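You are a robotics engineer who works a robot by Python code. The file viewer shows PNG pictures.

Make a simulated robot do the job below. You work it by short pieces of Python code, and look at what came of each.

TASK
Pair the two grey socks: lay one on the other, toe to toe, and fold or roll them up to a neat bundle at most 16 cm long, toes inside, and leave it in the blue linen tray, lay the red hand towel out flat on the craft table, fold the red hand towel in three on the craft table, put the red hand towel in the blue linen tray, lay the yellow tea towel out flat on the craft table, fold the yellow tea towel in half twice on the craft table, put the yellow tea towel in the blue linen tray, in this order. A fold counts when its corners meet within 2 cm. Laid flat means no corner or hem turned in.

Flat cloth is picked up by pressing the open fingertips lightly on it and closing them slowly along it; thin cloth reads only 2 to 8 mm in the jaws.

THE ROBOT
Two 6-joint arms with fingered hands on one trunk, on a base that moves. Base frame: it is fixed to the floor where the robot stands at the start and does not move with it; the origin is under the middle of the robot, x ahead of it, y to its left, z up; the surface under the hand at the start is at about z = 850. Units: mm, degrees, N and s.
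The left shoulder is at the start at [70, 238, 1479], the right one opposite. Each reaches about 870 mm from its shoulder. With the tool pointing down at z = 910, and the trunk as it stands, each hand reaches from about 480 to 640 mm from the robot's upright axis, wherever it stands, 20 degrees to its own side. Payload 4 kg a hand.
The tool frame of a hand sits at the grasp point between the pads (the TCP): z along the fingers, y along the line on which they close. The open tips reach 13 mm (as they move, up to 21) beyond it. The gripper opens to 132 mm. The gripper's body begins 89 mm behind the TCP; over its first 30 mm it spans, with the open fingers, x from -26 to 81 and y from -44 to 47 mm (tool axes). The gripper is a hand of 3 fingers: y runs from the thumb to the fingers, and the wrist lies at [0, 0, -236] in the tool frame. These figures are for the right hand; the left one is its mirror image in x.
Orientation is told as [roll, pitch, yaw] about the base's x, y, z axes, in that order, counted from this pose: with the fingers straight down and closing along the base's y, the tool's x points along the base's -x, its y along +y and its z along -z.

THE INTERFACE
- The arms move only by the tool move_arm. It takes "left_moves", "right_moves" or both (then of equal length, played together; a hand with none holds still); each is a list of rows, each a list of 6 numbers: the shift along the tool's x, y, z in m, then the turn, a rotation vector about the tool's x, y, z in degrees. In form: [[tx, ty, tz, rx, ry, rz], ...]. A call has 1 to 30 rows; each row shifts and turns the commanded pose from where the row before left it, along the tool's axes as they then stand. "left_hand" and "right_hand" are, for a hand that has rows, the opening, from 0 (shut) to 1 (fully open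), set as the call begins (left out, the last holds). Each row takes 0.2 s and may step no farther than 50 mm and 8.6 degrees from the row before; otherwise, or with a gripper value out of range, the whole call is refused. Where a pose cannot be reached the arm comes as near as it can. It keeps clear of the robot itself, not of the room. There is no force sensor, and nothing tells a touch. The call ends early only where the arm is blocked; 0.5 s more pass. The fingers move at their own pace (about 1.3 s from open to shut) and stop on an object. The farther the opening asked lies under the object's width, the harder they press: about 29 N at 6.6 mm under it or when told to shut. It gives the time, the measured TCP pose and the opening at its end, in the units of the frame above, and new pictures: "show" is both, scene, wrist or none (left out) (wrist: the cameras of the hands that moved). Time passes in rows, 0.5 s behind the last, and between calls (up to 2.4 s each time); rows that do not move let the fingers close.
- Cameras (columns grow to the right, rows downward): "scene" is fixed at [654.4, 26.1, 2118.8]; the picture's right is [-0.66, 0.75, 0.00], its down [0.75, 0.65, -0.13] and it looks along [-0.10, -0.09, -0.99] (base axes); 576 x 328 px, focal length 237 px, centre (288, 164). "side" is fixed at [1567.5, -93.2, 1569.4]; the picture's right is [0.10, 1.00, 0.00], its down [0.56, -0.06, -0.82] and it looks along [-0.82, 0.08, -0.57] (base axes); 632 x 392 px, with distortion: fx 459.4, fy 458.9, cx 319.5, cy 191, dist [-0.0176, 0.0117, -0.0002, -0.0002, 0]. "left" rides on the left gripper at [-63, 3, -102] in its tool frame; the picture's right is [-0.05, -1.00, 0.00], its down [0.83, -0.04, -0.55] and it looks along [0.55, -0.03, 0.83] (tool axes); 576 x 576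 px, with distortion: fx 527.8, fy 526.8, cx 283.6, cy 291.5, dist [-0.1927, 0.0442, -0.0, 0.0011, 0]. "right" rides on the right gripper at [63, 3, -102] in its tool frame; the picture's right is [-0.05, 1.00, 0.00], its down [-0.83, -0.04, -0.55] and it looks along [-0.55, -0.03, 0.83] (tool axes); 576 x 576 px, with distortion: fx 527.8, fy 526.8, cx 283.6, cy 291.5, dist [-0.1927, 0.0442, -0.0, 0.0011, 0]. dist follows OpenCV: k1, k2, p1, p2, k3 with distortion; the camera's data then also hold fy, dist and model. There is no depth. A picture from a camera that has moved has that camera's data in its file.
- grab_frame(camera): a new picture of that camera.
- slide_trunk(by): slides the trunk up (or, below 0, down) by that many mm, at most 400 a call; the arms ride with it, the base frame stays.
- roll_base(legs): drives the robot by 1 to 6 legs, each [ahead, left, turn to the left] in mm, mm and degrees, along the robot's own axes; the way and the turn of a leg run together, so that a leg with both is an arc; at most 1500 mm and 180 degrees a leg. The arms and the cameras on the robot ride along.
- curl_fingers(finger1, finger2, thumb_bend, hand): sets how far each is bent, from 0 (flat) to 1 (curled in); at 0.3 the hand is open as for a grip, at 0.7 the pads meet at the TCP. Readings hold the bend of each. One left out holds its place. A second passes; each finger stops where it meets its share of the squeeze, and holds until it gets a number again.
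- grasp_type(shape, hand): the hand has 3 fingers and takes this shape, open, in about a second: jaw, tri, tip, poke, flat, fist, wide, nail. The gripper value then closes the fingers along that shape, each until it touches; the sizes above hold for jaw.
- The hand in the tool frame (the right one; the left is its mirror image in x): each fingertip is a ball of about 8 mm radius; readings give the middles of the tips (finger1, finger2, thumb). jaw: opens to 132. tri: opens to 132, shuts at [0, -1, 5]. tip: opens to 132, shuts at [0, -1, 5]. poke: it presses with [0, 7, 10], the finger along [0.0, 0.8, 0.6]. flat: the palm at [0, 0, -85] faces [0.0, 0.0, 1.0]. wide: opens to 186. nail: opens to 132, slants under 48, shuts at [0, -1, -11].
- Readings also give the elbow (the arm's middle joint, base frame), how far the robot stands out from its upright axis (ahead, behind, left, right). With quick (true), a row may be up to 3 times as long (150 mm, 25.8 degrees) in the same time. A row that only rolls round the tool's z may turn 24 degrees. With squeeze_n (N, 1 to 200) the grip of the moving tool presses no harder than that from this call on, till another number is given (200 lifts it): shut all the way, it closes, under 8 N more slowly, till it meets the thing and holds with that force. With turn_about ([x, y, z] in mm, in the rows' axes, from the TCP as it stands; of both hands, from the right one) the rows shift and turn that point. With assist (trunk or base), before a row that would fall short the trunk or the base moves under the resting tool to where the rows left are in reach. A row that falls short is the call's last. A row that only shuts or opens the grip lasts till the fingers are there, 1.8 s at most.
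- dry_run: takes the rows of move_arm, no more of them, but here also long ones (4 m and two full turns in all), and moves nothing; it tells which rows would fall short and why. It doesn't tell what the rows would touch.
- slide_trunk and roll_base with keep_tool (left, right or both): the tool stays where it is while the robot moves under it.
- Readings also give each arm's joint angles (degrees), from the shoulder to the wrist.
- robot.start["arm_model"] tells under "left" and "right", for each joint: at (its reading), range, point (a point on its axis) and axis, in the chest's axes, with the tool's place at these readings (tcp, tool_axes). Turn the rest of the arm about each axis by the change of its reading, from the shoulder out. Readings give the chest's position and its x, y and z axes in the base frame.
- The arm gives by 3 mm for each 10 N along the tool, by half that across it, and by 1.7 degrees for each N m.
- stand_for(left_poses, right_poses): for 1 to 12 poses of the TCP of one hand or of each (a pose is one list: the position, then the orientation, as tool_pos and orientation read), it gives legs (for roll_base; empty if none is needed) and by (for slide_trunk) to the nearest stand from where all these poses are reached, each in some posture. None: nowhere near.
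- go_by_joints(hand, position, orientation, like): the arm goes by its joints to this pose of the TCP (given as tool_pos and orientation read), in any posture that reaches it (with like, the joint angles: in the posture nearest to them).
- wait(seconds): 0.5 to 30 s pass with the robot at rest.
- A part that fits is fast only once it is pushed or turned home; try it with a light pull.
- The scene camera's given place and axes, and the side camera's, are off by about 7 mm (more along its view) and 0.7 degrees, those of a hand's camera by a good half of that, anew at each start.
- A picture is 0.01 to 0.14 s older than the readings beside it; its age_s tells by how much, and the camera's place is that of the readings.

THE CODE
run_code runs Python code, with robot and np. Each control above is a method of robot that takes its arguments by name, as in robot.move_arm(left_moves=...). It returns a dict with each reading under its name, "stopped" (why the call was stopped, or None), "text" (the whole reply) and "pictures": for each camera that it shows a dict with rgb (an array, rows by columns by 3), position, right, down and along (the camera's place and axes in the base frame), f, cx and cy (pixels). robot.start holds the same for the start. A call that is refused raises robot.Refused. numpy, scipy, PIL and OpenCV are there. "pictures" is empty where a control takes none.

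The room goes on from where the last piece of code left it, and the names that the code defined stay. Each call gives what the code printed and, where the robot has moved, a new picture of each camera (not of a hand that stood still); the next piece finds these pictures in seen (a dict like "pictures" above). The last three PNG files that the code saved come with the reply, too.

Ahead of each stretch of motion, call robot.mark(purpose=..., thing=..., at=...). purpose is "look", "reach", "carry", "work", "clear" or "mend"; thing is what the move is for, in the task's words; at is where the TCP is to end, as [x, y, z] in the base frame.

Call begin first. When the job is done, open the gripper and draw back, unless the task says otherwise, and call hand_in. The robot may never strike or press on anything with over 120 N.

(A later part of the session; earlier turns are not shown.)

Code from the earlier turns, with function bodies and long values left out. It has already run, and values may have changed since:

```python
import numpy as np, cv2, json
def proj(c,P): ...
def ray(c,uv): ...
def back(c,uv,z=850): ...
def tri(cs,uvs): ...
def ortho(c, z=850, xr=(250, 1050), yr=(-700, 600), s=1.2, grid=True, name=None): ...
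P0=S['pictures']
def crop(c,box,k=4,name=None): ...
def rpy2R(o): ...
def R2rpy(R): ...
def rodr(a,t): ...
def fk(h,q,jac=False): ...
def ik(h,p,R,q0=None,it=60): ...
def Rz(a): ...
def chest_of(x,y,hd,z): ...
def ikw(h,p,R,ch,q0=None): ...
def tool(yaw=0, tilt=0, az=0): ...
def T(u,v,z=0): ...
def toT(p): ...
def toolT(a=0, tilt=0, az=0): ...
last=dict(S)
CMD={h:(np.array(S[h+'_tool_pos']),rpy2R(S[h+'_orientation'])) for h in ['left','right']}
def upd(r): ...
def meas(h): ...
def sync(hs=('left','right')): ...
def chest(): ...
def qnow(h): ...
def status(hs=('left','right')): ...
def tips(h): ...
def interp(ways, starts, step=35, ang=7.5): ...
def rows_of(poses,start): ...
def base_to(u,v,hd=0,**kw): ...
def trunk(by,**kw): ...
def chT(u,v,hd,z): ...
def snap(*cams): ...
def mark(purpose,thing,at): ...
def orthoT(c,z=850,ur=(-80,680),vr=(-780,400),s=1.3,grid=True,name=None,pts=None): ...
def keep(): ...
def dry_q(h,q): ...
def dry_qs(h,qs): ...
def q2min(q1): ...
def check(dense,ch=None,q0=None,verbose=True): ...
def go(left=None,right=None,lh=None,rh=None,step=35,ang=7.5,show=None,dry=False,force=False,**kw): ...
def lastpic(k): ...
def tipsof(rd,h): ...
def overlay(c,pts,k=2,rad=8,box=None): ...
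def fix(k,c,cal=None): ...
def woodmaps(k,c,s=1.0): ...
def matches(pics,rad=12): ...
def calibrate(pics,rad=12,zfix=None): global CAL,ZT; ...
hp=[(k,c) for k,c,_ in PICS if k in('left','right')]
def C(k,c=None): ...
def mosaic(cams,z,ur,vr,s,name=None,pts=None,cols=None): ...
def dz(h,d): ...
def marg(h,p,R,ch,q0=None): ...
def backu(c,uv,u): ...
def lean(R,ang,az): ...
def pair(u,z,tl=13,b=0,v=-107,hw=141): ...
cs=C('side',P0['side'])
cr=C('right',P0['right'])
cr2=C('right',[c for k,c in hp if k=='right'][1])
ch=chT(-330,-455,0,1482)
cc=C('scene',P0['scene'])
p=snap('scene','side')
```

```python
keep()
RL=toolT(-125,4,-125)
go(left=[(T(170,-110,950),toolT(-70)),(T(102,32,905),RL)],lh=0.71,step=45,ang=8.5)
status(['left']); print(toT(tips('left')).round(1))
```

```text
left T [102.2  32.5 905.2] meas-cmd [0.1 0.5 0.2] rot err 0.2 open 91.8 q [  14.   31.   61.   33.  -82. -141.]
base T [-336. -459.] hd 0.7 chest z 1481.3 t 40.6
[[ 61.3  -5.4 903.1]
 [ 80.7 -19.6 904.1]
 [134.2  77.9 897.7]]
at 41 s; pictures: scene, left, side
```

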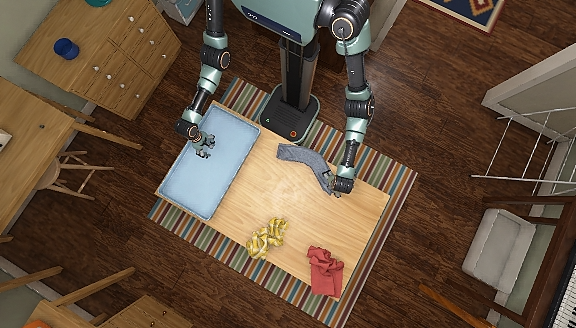

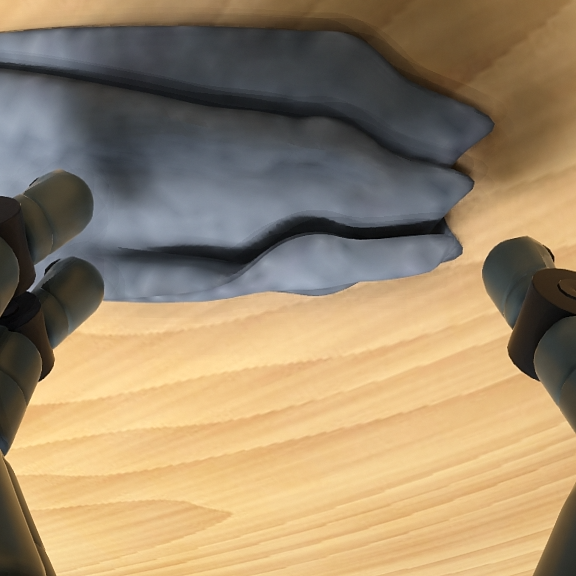

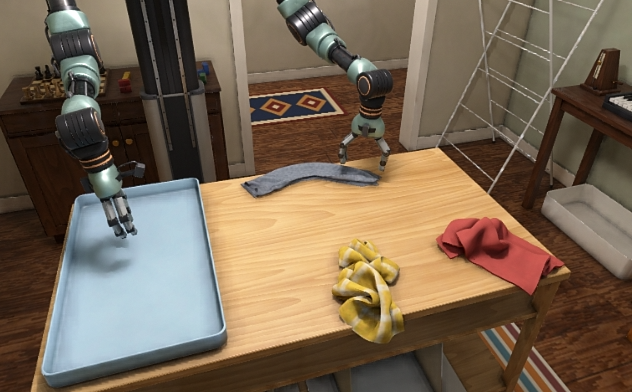

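```python
keep()
fd=np.array([np.cos(np.radians(-125)),np.sin(np.radians(-125))])
c0=np.array([105.,35.])
go(left=[(T(*c0,876),RL),(T(*c0,866),toolT(-125,4.5,-125))],step=[25,5])
status(['left']); print(toT(tips('left')).round(1))
mark('work','toes of the two grey socks',T(*(c0+fd*45),868))
for op,tl in ((74,5.5),(54,7)):
    go(left=[(T(*(c0+fd*(92-op)/2),866),toolT(-125,tl,-125))],lh=op/131,squeeze_n=12)
    print(last['left_opening'],toT(tips('left')).round(1).tolist(),(meas('left')[0]-CMD['left'][0]).round(1))
```

```text
left T [106.9  35.1 868. ] meas-cmd [1.8 0.5 2. ] rot err 0.0 open 91.8 q [  20.   28.   47.   30.  -76. -146.]
base T [-336. -459.] hd 0.7 chest z 1481.4 t 41.7
[[ 66.   -2.9 866.5]
 [ 85.4 -17.  867.4]
 [138.7  80.5 859.9]]
85.7 [[63.4, -4.5, 866.2], [83.4, -17.7, 867.1], [130.7, 70.8, 859.0]] [1.5 1.4 1.4]
60.8 [[66.0, -4.6, 866.1], [84.8, -17.5, 867.3], [119.9, 52.8, 860.2]] [2.7 0.6 2.7]
at 43 s; pictures: scene, left, side
```

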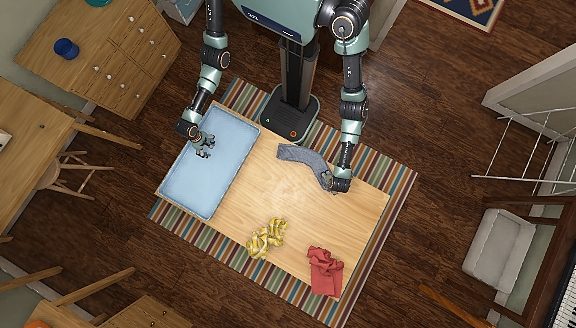

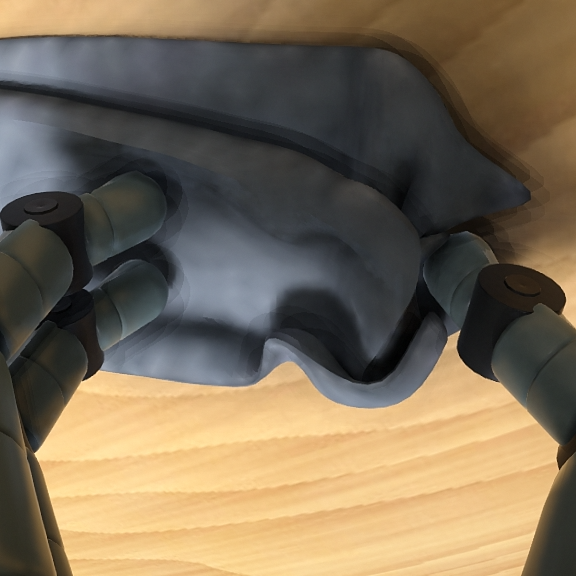

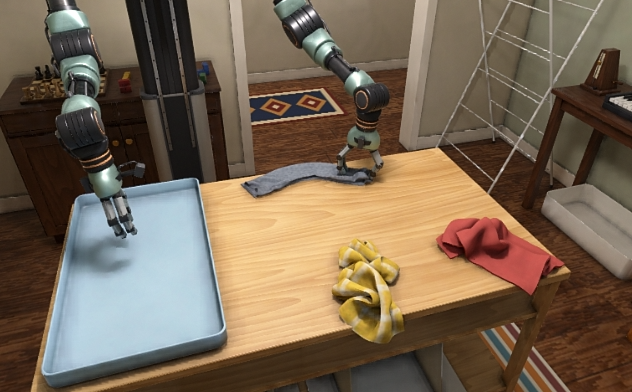

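```python
keep()
for op,tl,z in ((34,8.5,866.5),(16,10,867),(0,10,868)):
    go(left=[(T(*(c0+fd*(92-max(op,10))/2),z),toolT(-125,tl,-125))],lh=op/131,squeeze_n=14)
    print(last['left_opening'],toT(tips('left')).round(1).tolist(),(meas('left')[0]-CMD['left'][0]).round(1))
```

```text
27.9 [[72.2, 7.2, 868.0], [91.4, -6.2, 868.6], [99.9, 25.3, 865.6]] [1.4 0.3 1.5]
13.4 [[70.7, 5.1, 867.3], [89.8, -8.4, 866.9], [91.4, 15.3, 864.5]] [0.7 0.1 2. ]
8.7 [[67.9, 2.9, 865.2], [86.6, -12.0, 865.8], [88.0, 10.4, 863.9]] [-0.6 -1.3  0.3]
at 45 s; pictures: scene, left, side
```

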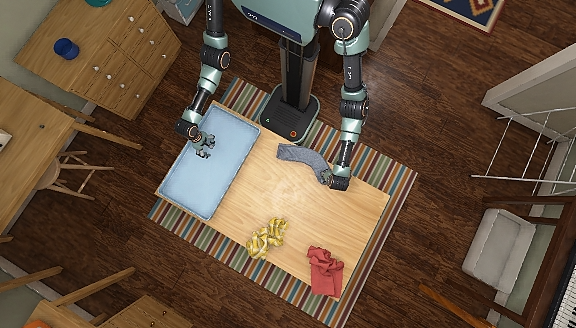

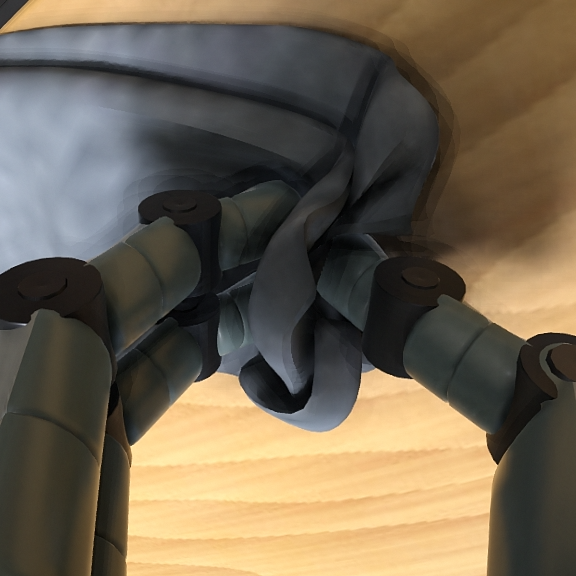

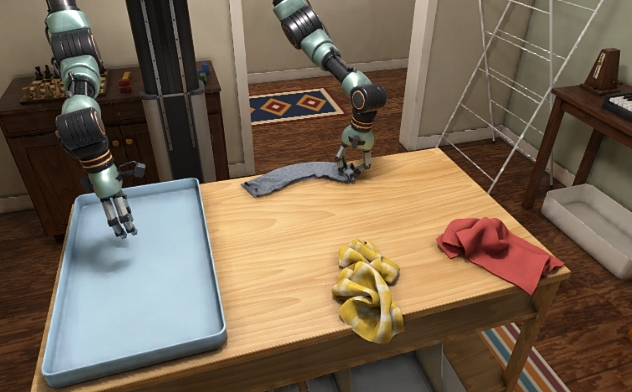

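```python
keep()
mark('work','toes of the two grey socks',T(24,-120,895))
go(left=[(T(80,0,880),toolT(-125,8,-125)),(T(70,-14,905),toolT(-120,0)),(T(52,-40,922),toolT(-110,8,70))],step=[8,12,12])
status(['left'])
p=snap('side','scene'); crop(p['side'],(230,110,400,210),8,'a.png'); orthoT(C('scene',p['scene']),858,(-70,190),(-340,130),2,name='b.png');
```

```text
left T [ 52.1 -38.7 923.9] meas-cmd [-0.2  1.3  1.9] rot err 0.3 open 7.3 q [  -5.   26.   94.   18.  -86. -109.]
base T [-336. -459.] hd 0.7 chest z 1483.0 t 48.0
at 48 s; pictures: scene, left, side, a.png, b.png
```

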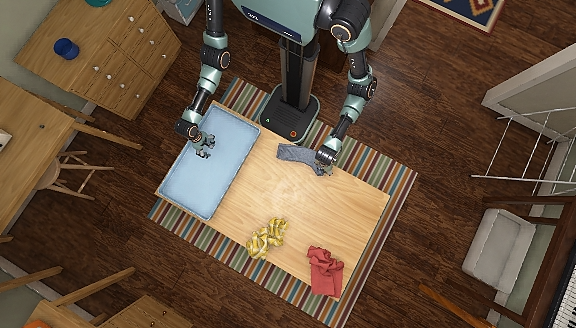

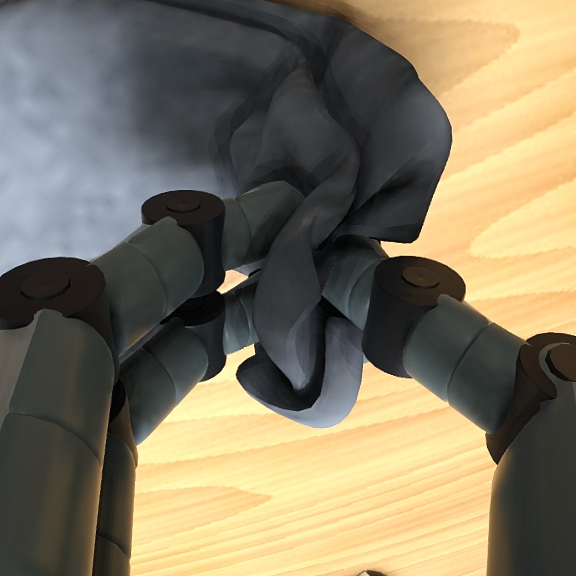

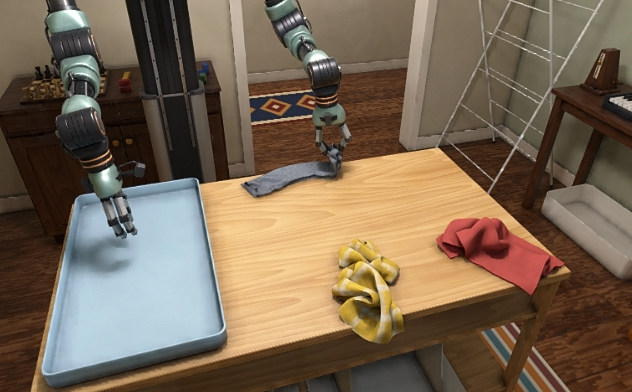

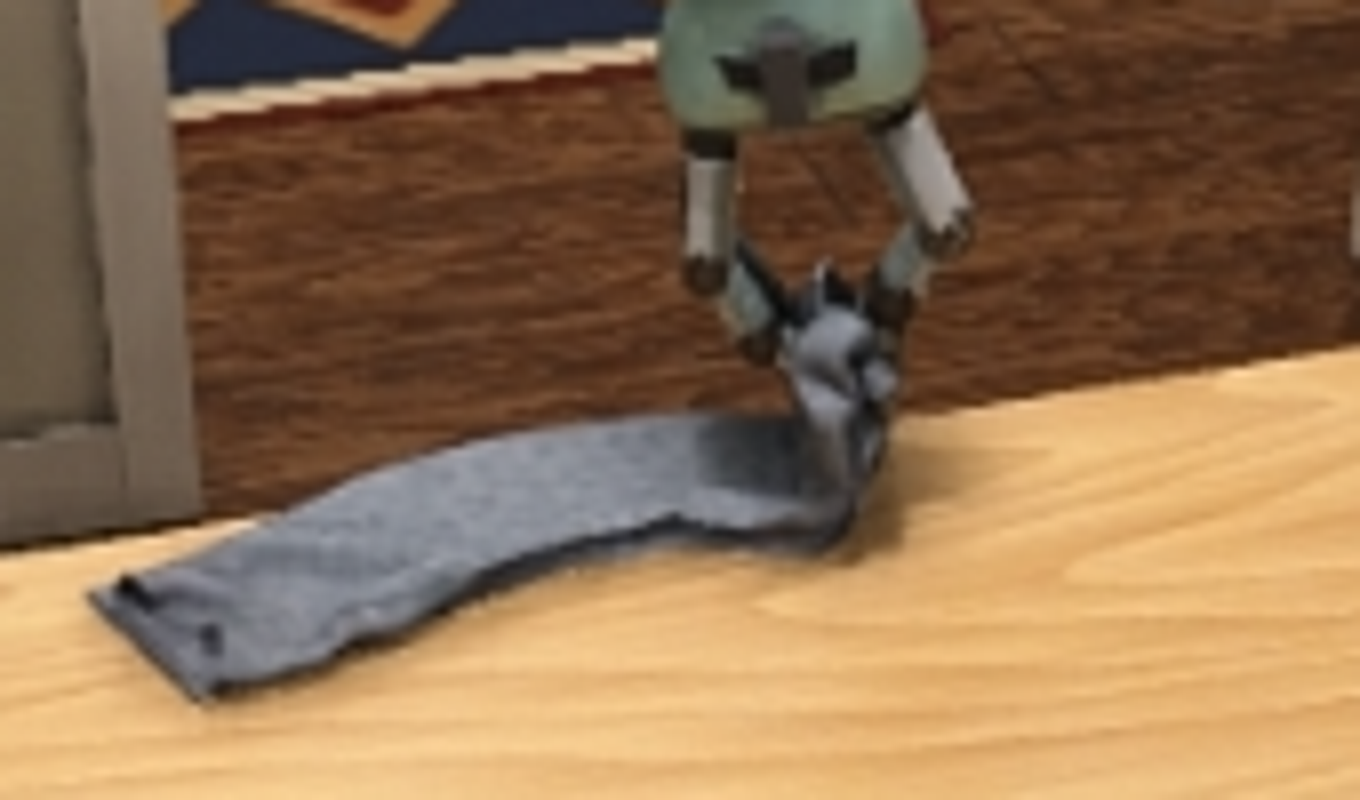

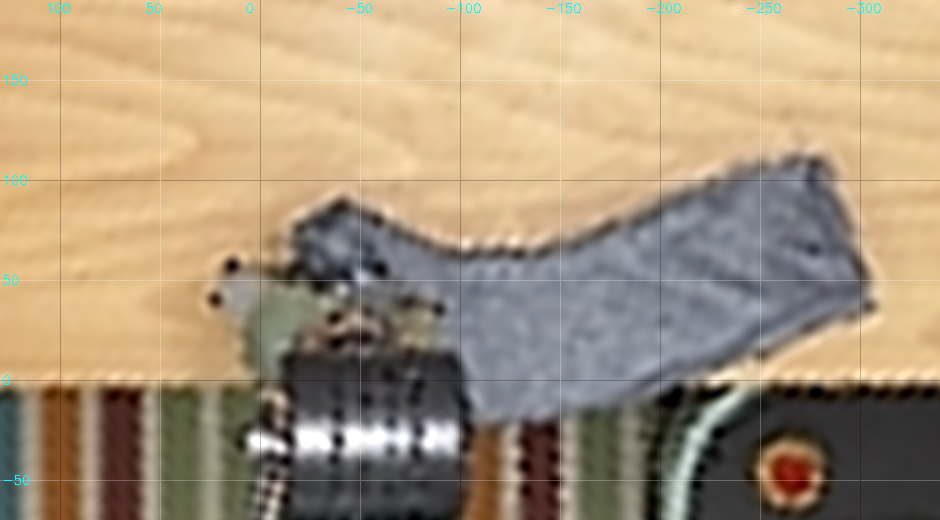

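```python
keep()
go(left=[(T(42,-78,922),toolT(-100,14,80)),(T(34,-112,906),toolT(-93,20,88)),(T(32,-132,890),toolT(-90,22,90))],step=12)
status(['left'])
p=snap('side','scene'); crop(p['side'],(230,110,400,210),8,'a.png'); orthoT(C('scene',p['scene']),858,(-70,190),(-340,130),2,name='b.png');
```

```text
left T [  31.7 -131.1  891.3] meas-cmd [-0.5  0.8  1.3] rot err 0.6 open 7.5 q [ -7.  -1.  93. -22. -86. -90.]
base T [-336. -459.] hd 0.7 chest z 1481.6 t 51.2
at 51 s; pictures: scene, left, side, a.png, b.png
```

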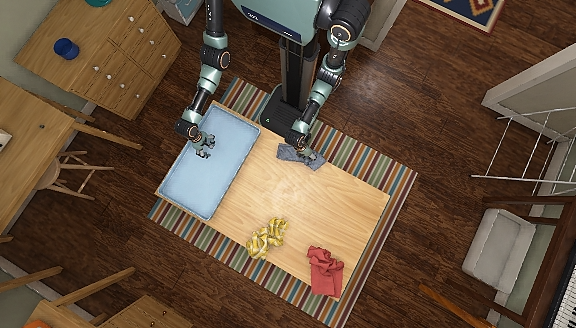

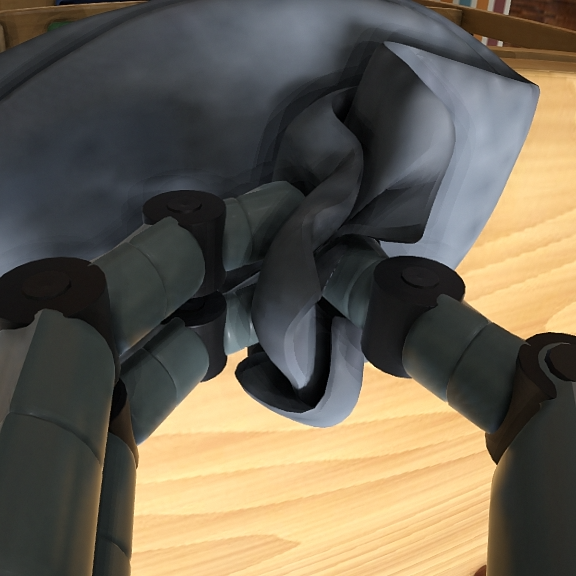

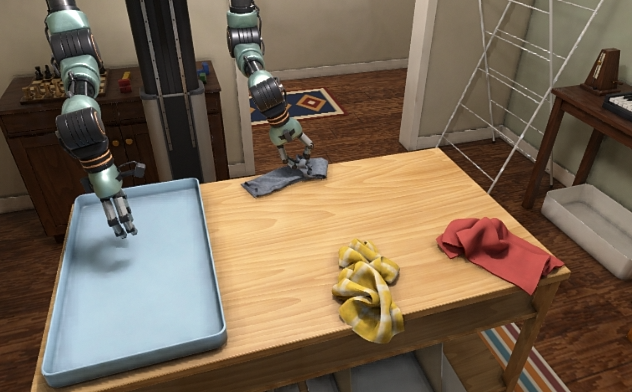

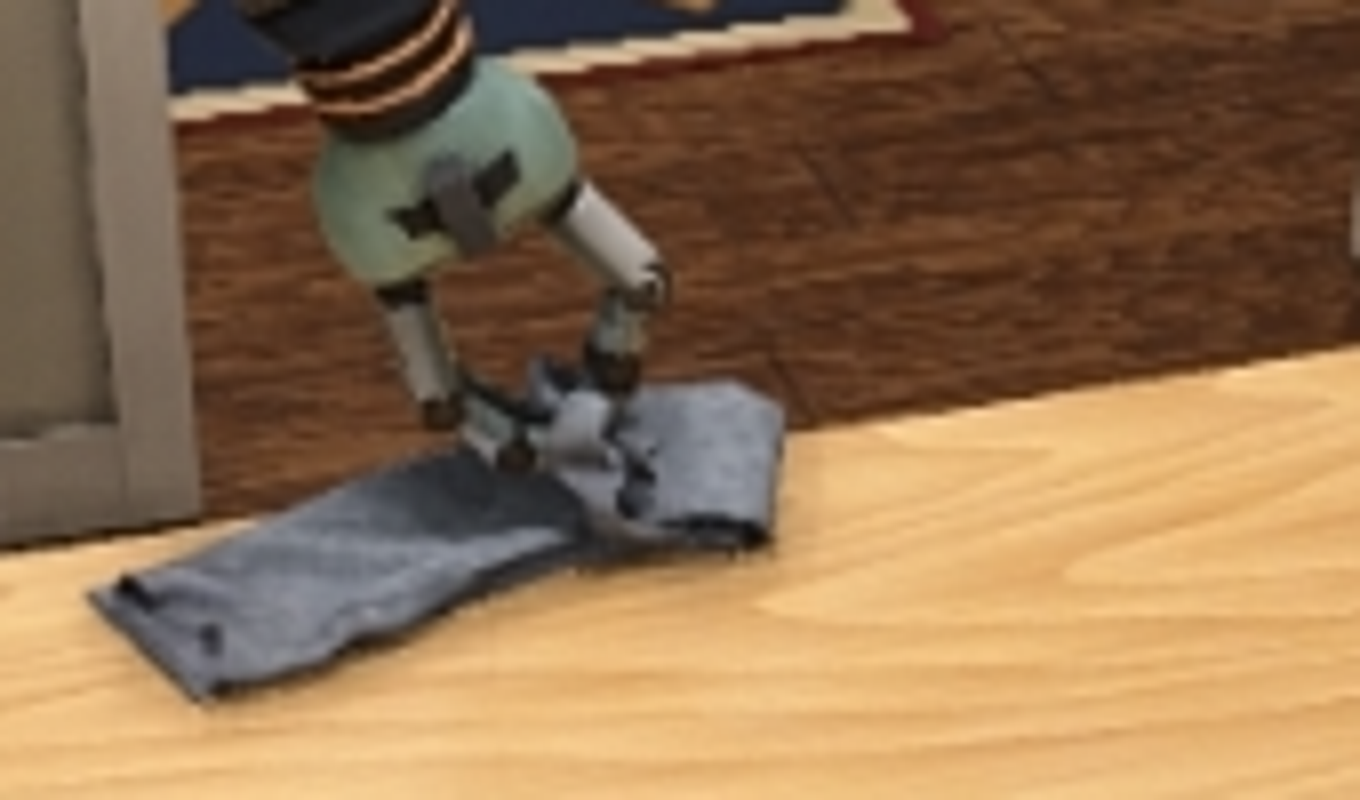

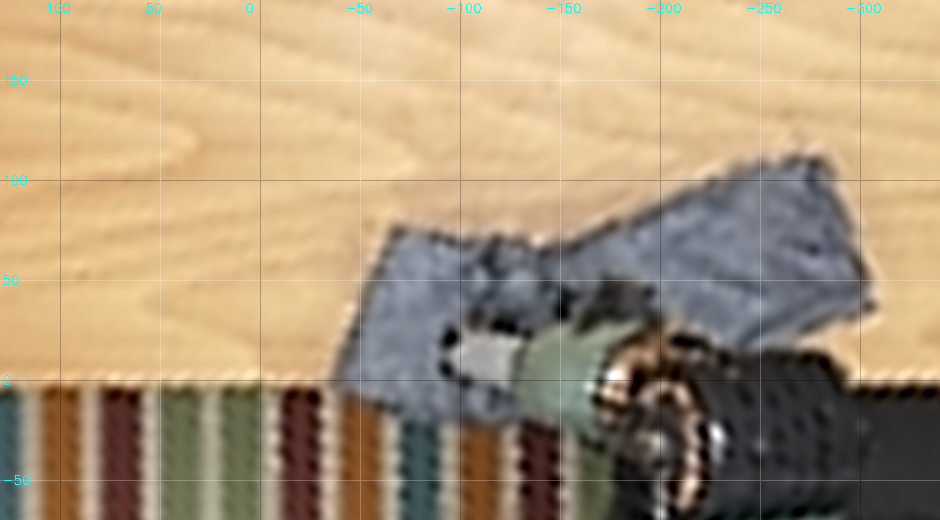

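```python
keep()
mark('clear','toes of the two grey socks',T(36,-142,945))
go(left=[(T(32,-134,894),toolT(-90,20,90)),(T(32,-137,903),toolT(-90,15,90)),(T(36,-142,945),toolT(-88,8,90))],step=[3,5,22],lh=0.36)
mark('reach','cuffs of the two grey socks',T(64,-272,905))
go(left=[(T(66,-272,915),toolT(-68,3,-90))],step=40,lh=0.5)
status(['left'])
p=snap('side','scene','left'); crop(p['side'],(230,110,400,210),8,'a.png'); mosaic([C('scene',p['scene']),C('left',p['left'])],860,(-70,190),(-340,0),2.5,name='b.png');
```

```text
left T [  64.  -271.4  915.7] meas-cmd [-2.1  0.1  0.7] rot err 0.3 open 65.1 q [ -1.  -8.  94.  -5. -93. -69.]
base T [-336. -459.] hd 0.7 chest z 1481.6 t 54.8
at 55 s; pictures: scene, left, side, a.png, b.png
```

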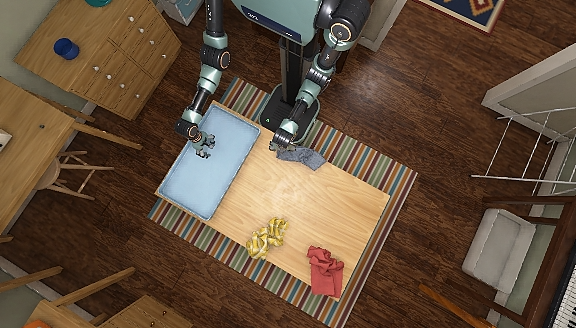

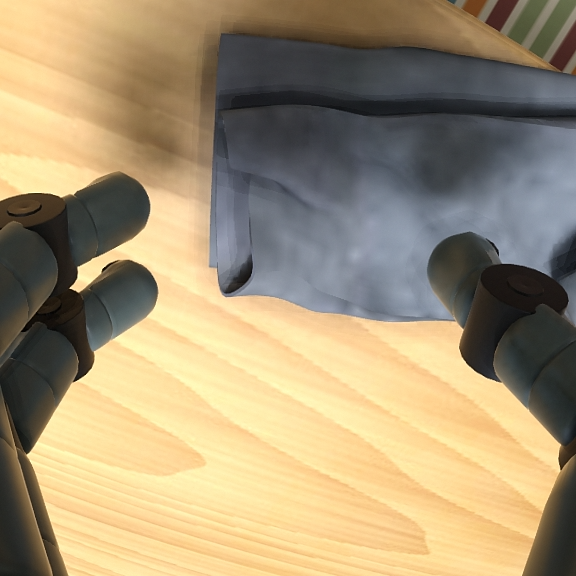

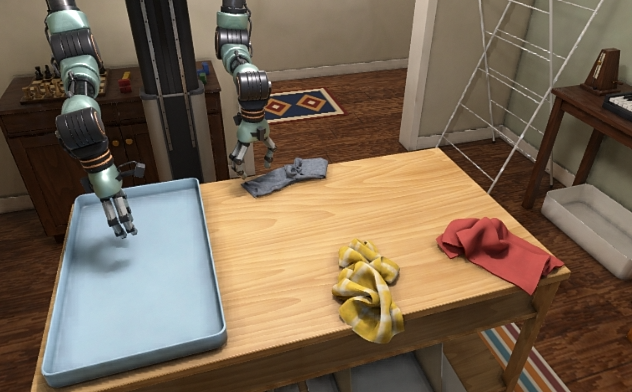

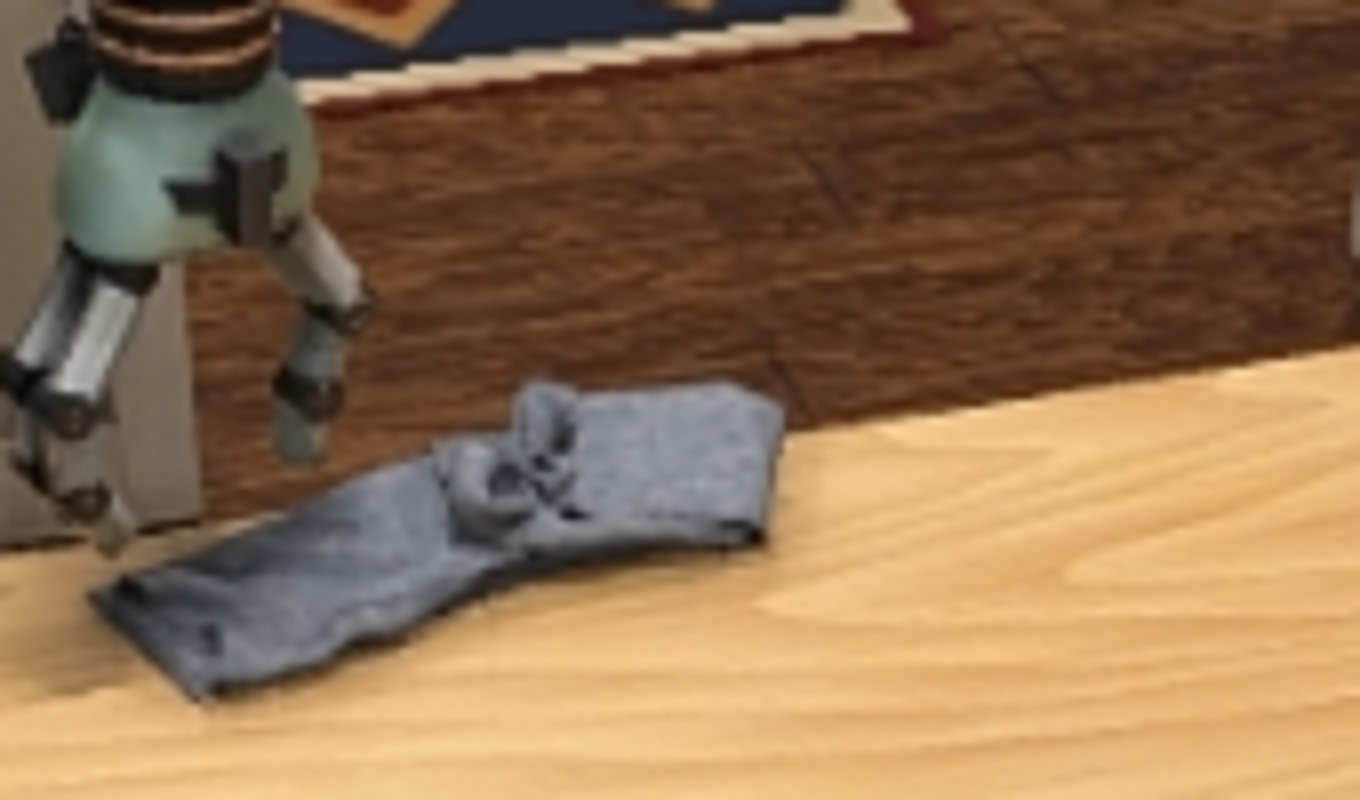

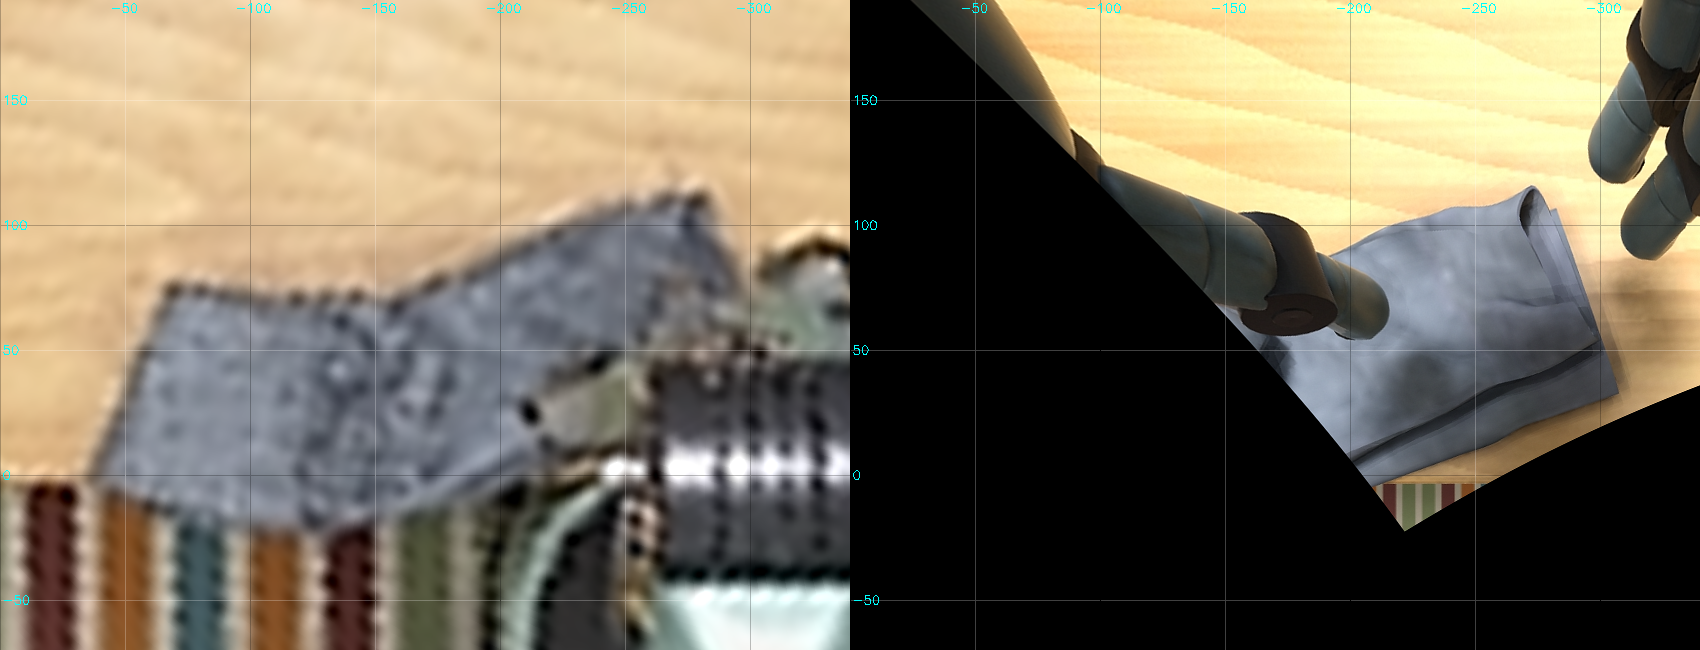

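```python
keep()
c1=np.array([65.,-274.]); RL=toolT(-68,6,112)
print(marg('left',T(*c1,866),RL,chest(),qnow('left')))
go(left=[(T(*c1,878),toolT(-68,4,112)),(T(*c1,865.5),RL)],step=[20,5],lh=0.38)
status(['left']); print(toT(tips('left')).round(1))
```

```text
{'e': 0.0, 'body': -3.8, 'q': [0.0, -13.0, 83.0, -19.0, -86.0, -67.0]}
left 5 rows; bad [(0, 'body1.8'), (1, 'body3.3'), (2, 'body3.5'), (3, 'body3.6'), (4, 'body3.8')] qmin [ -2. -13.  83. -19. -91. -69.] qmax [  0. -11.  92. -11. -86. -67.]
left hand would fall short: row 2, 3, 4, 5 (row 2: the arm would meet the robot's body; short by 13.0 mm and 2.0 degrees; no clear posture reaches the last pose from here; it does with the base -100.0 mm ahead and 0.0 to the left; it does with the tool turned by [-3.0, -15.0, -1.0] degrees about the base axes; with assist the robot looks for a place from which the rows are in reach)
left fingertips at the last pose, as now bent (base frame): [[503.0, -215.0, 858.0], [522.0, -201.0, 858.0], [466.0, -140.0, 867.0]]
Traceback (most recent call last):
  File "code40", line 5, in <module>
    go(left=[(T(*c1,878),toolT(-68,4,112)),(T(*c1,865.5),RL)],step=[20,5],lh=0.38)
    ~~^^^^^^^^^^^^^^^^^^^^^^^^^^^^^^^^^^^^^^^^^^^^^^^^^^^^^^^^^^^^^^^^^^^^^^^^^^^^
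  File "code11", line 24, in go
    raise RuntimeError('dry run falls short; nothing moved')
RuntimeError: dry run falls short; nothing moved
at 55 s; pictures: scene, side
```

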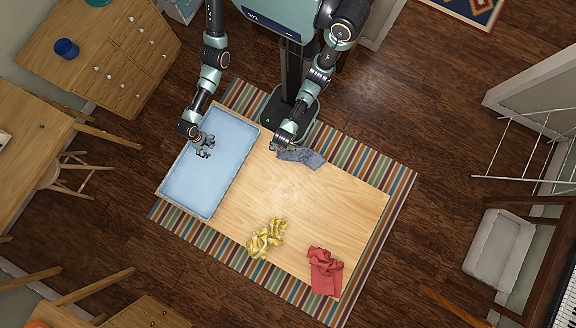

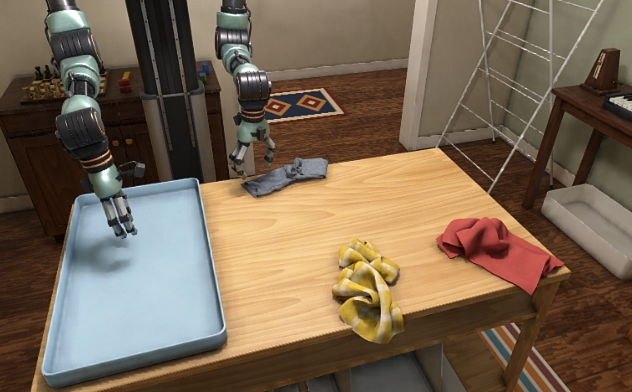

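```python
base_to(-336,-522,0.7,keep_tool='left')
go(left=[(T(*c1,878),toolT(-68,4,112)),(T(*c1,865),RL)],step=[20,5],lh=0.38)
status(['left']); print(toT(tips('left')).round(1))
```

```text
left T [  65.1 -274.9  865.2] meas-cmd [ 0.3 -0.9  0.2] rot err 0.5 open 49.1 q [  1.  -3.  83.  -8. -86. -68.]
base T [-336. -519.] hd 0.7 chest z 1481.9 t 58.0
[[  65.8 -309.   857.5]
 [  87.8 -298.9  857.4]
 [  52.8 -242.7  865.1]]
at 58 s; pictures: scene, right, left, side
```

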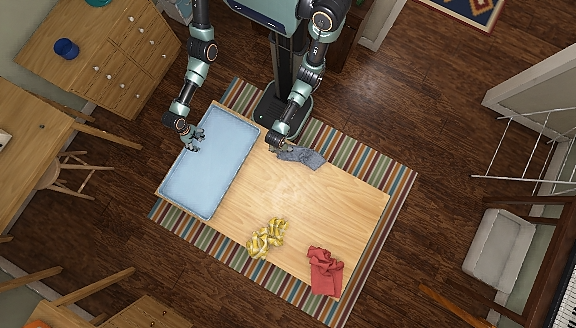

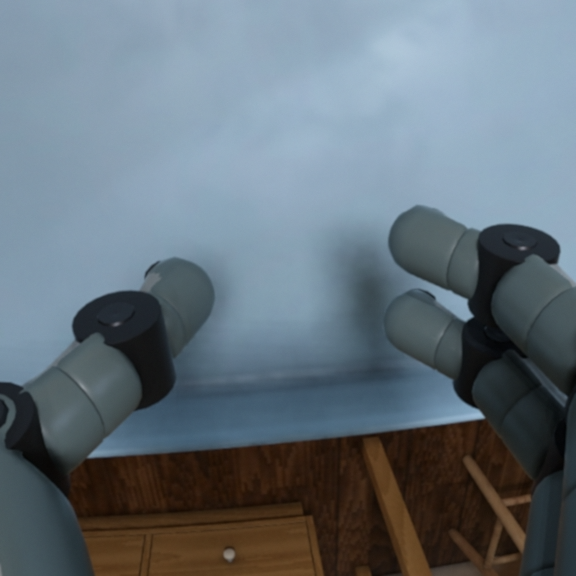

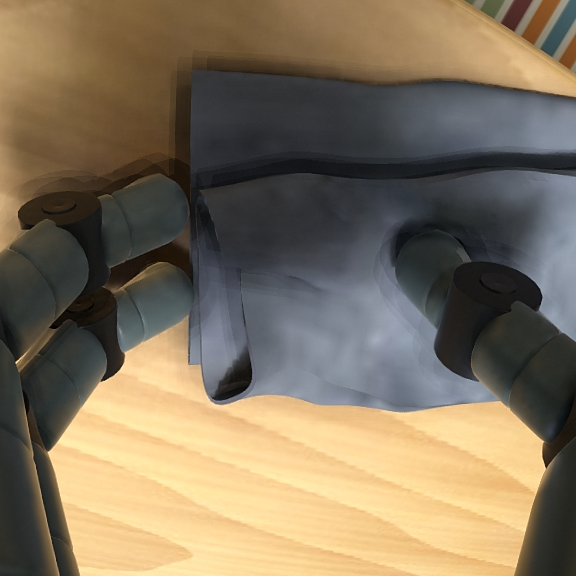

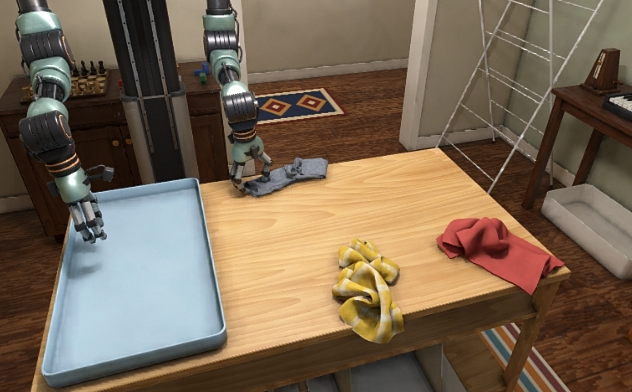

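```python
keep()
mark('work','cuffs of the two grey socks',T(30,-95,915))
fd=np.array([np.cos(np.radians(112)),np.sin(np.radians(112))])
for op,tl,z in ((34,7.5,863.5),(18,10,864),(0,10,865)):
    go(left=[(T(*(c1+fd*(49-max(op,10))/2),z),toolT(-68,tl,112))],lh=op/131,squeeze_n=14)
    print(last['left_opening'],toT(tips('left')).round(1).tolist(),(meas('left')[0]-CMD['left'][0]).round(1))
```

```text
39.7 [[63.1, -299.7, 858.5], [84.9, -289.4, 858.1], [53.7, -245.2, 866.1]] [ 2.  -3.   3.1]
11.0 [[52.7, -275.3, 858.4], [73.9, -264.9, 858.2], [55.5, -250.4, 865.0]] [ 0.5 -1.   0.5]
7.6 [[49.4, -269.2, 859.2], [70.8, -260.7, 858.9], [54.5, -251.0, 863.4]] [-0.4 -2.1 -1. ]
at 61 s; pictures: scene, left, side
```

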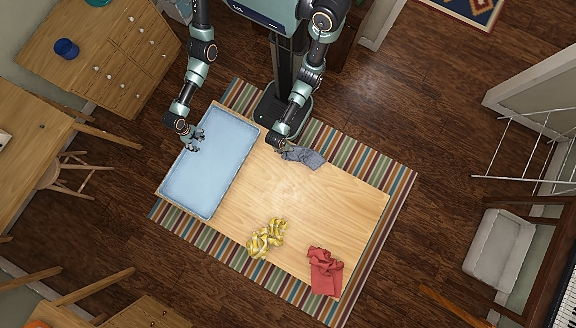

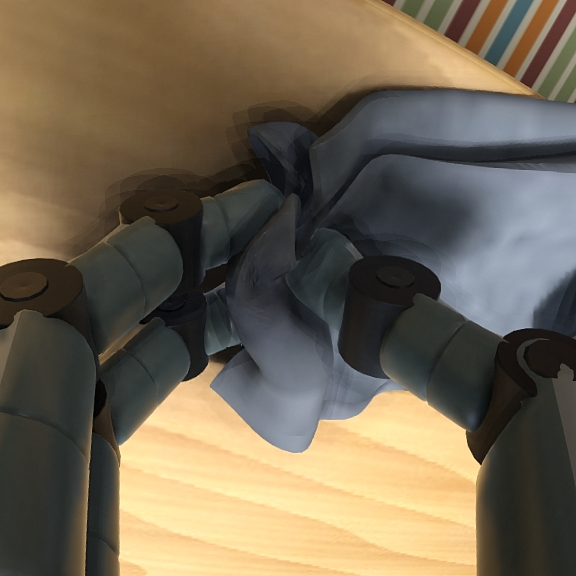

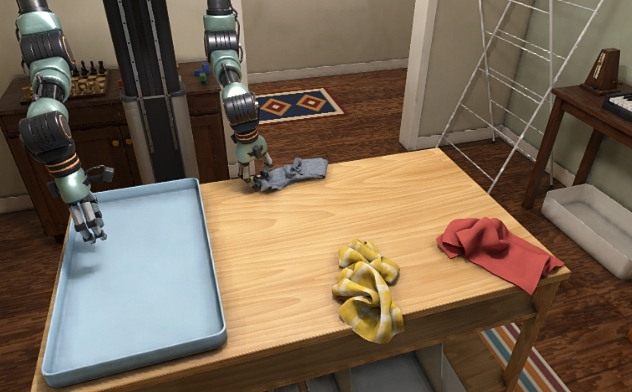

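```python
keep()
go(left=[(T(56,-254,878),toolT(-68,8,112)),(T(52,-240,905),toolT(-70,0)),(T(44,-210,930),toolT(-76,8,-76)),(T(38,-175,940),toolT(-82,14,-82))],step=[7,14,14,14])
status(['left'])
p=snap('side','scene'); crop(p['side'],(230,110,400,210),8,'a.png'); orthoT(C('scene',p['scene']),858,(-70,190),(-340,130),2,name='b.png');
```

```text
left T [  38.3 -175.1  938.7] meas-cmd [ 0.3 -0.1 -1.3] rot err 0.4 open 3.4 q [ -7.  30.  96.  44. -86. -80.]
base T [-336. -519.] hd 0.7 chest z 1482.2 t 63.8
at 64 s; pictures: scene, left, side, a.png, b.png
```

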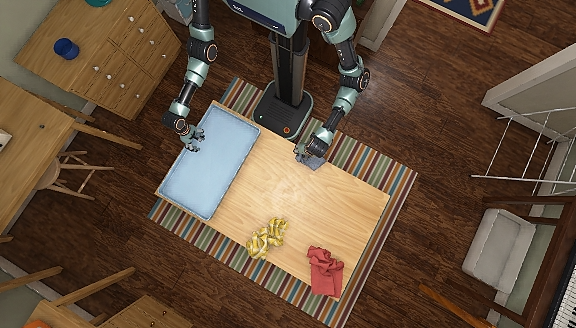

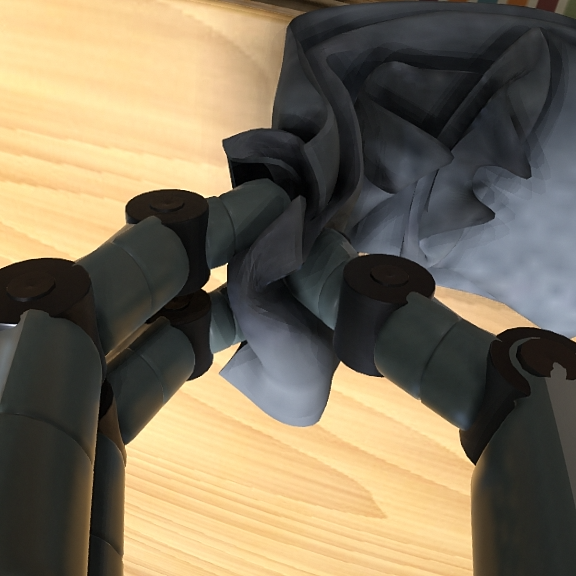

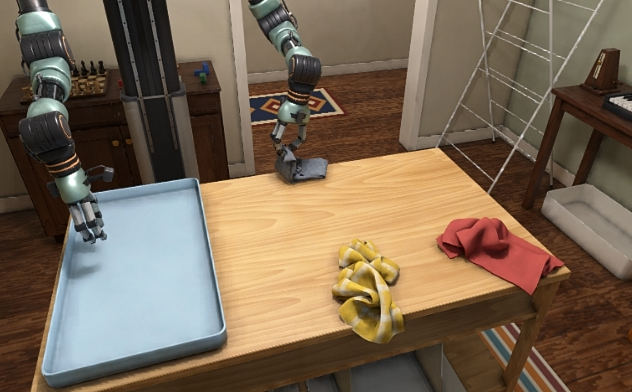

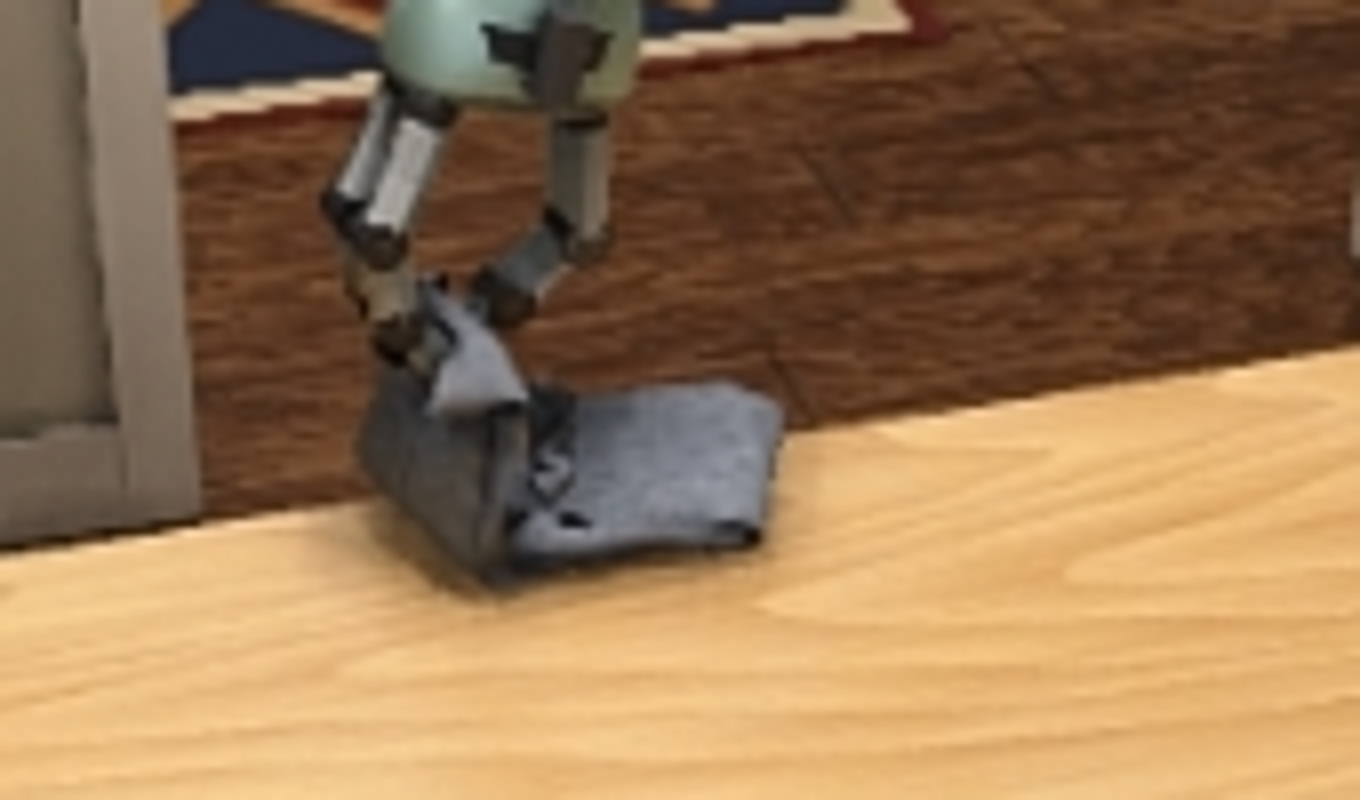

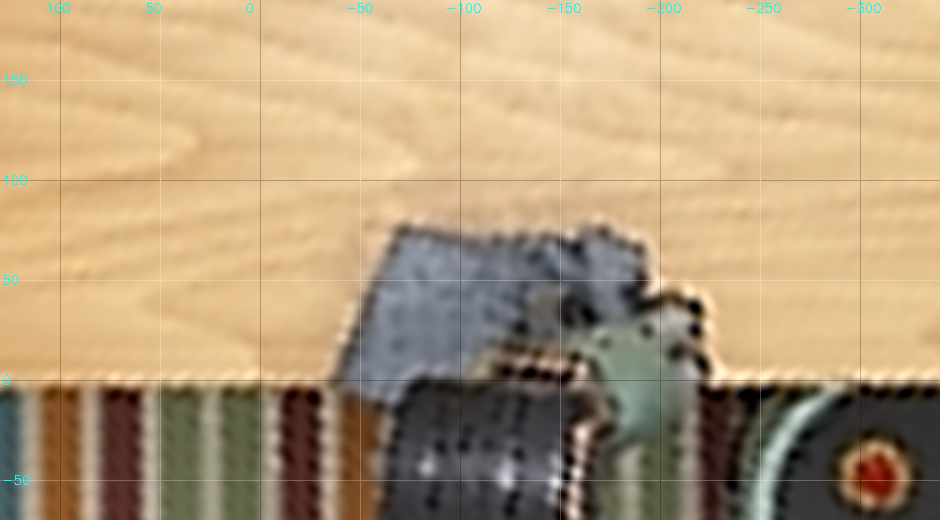

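```python
keep()
go(left=[(T(34,-145,932),toolT(-87,18,-87)),(T(32,-118,914),toolT(-92,22,-92)),(T(32,-98,895),toolT(-95,24,-95))],step=11)
status(['left'])
p=snap('side','scene'); crop(p['side'],(230,110,400,210),8,'a.png'); orthoT(C('scene',p['scene']),865,(-70,190),(-340,130),2,name='b.png');
```

```text
left T [ 31.7 -98.9 894.3] meas-cmd [-0.1 -0.9 -0.7] rot err 0.3 open 2.4 q [   2.   36.   67.   60.  -82. -114.]
base T [-336. -519.] hd 0.7 chest z 1482.2 t 66.0
at 66 s; pictures: scene, left, side, a.png, b.png
```

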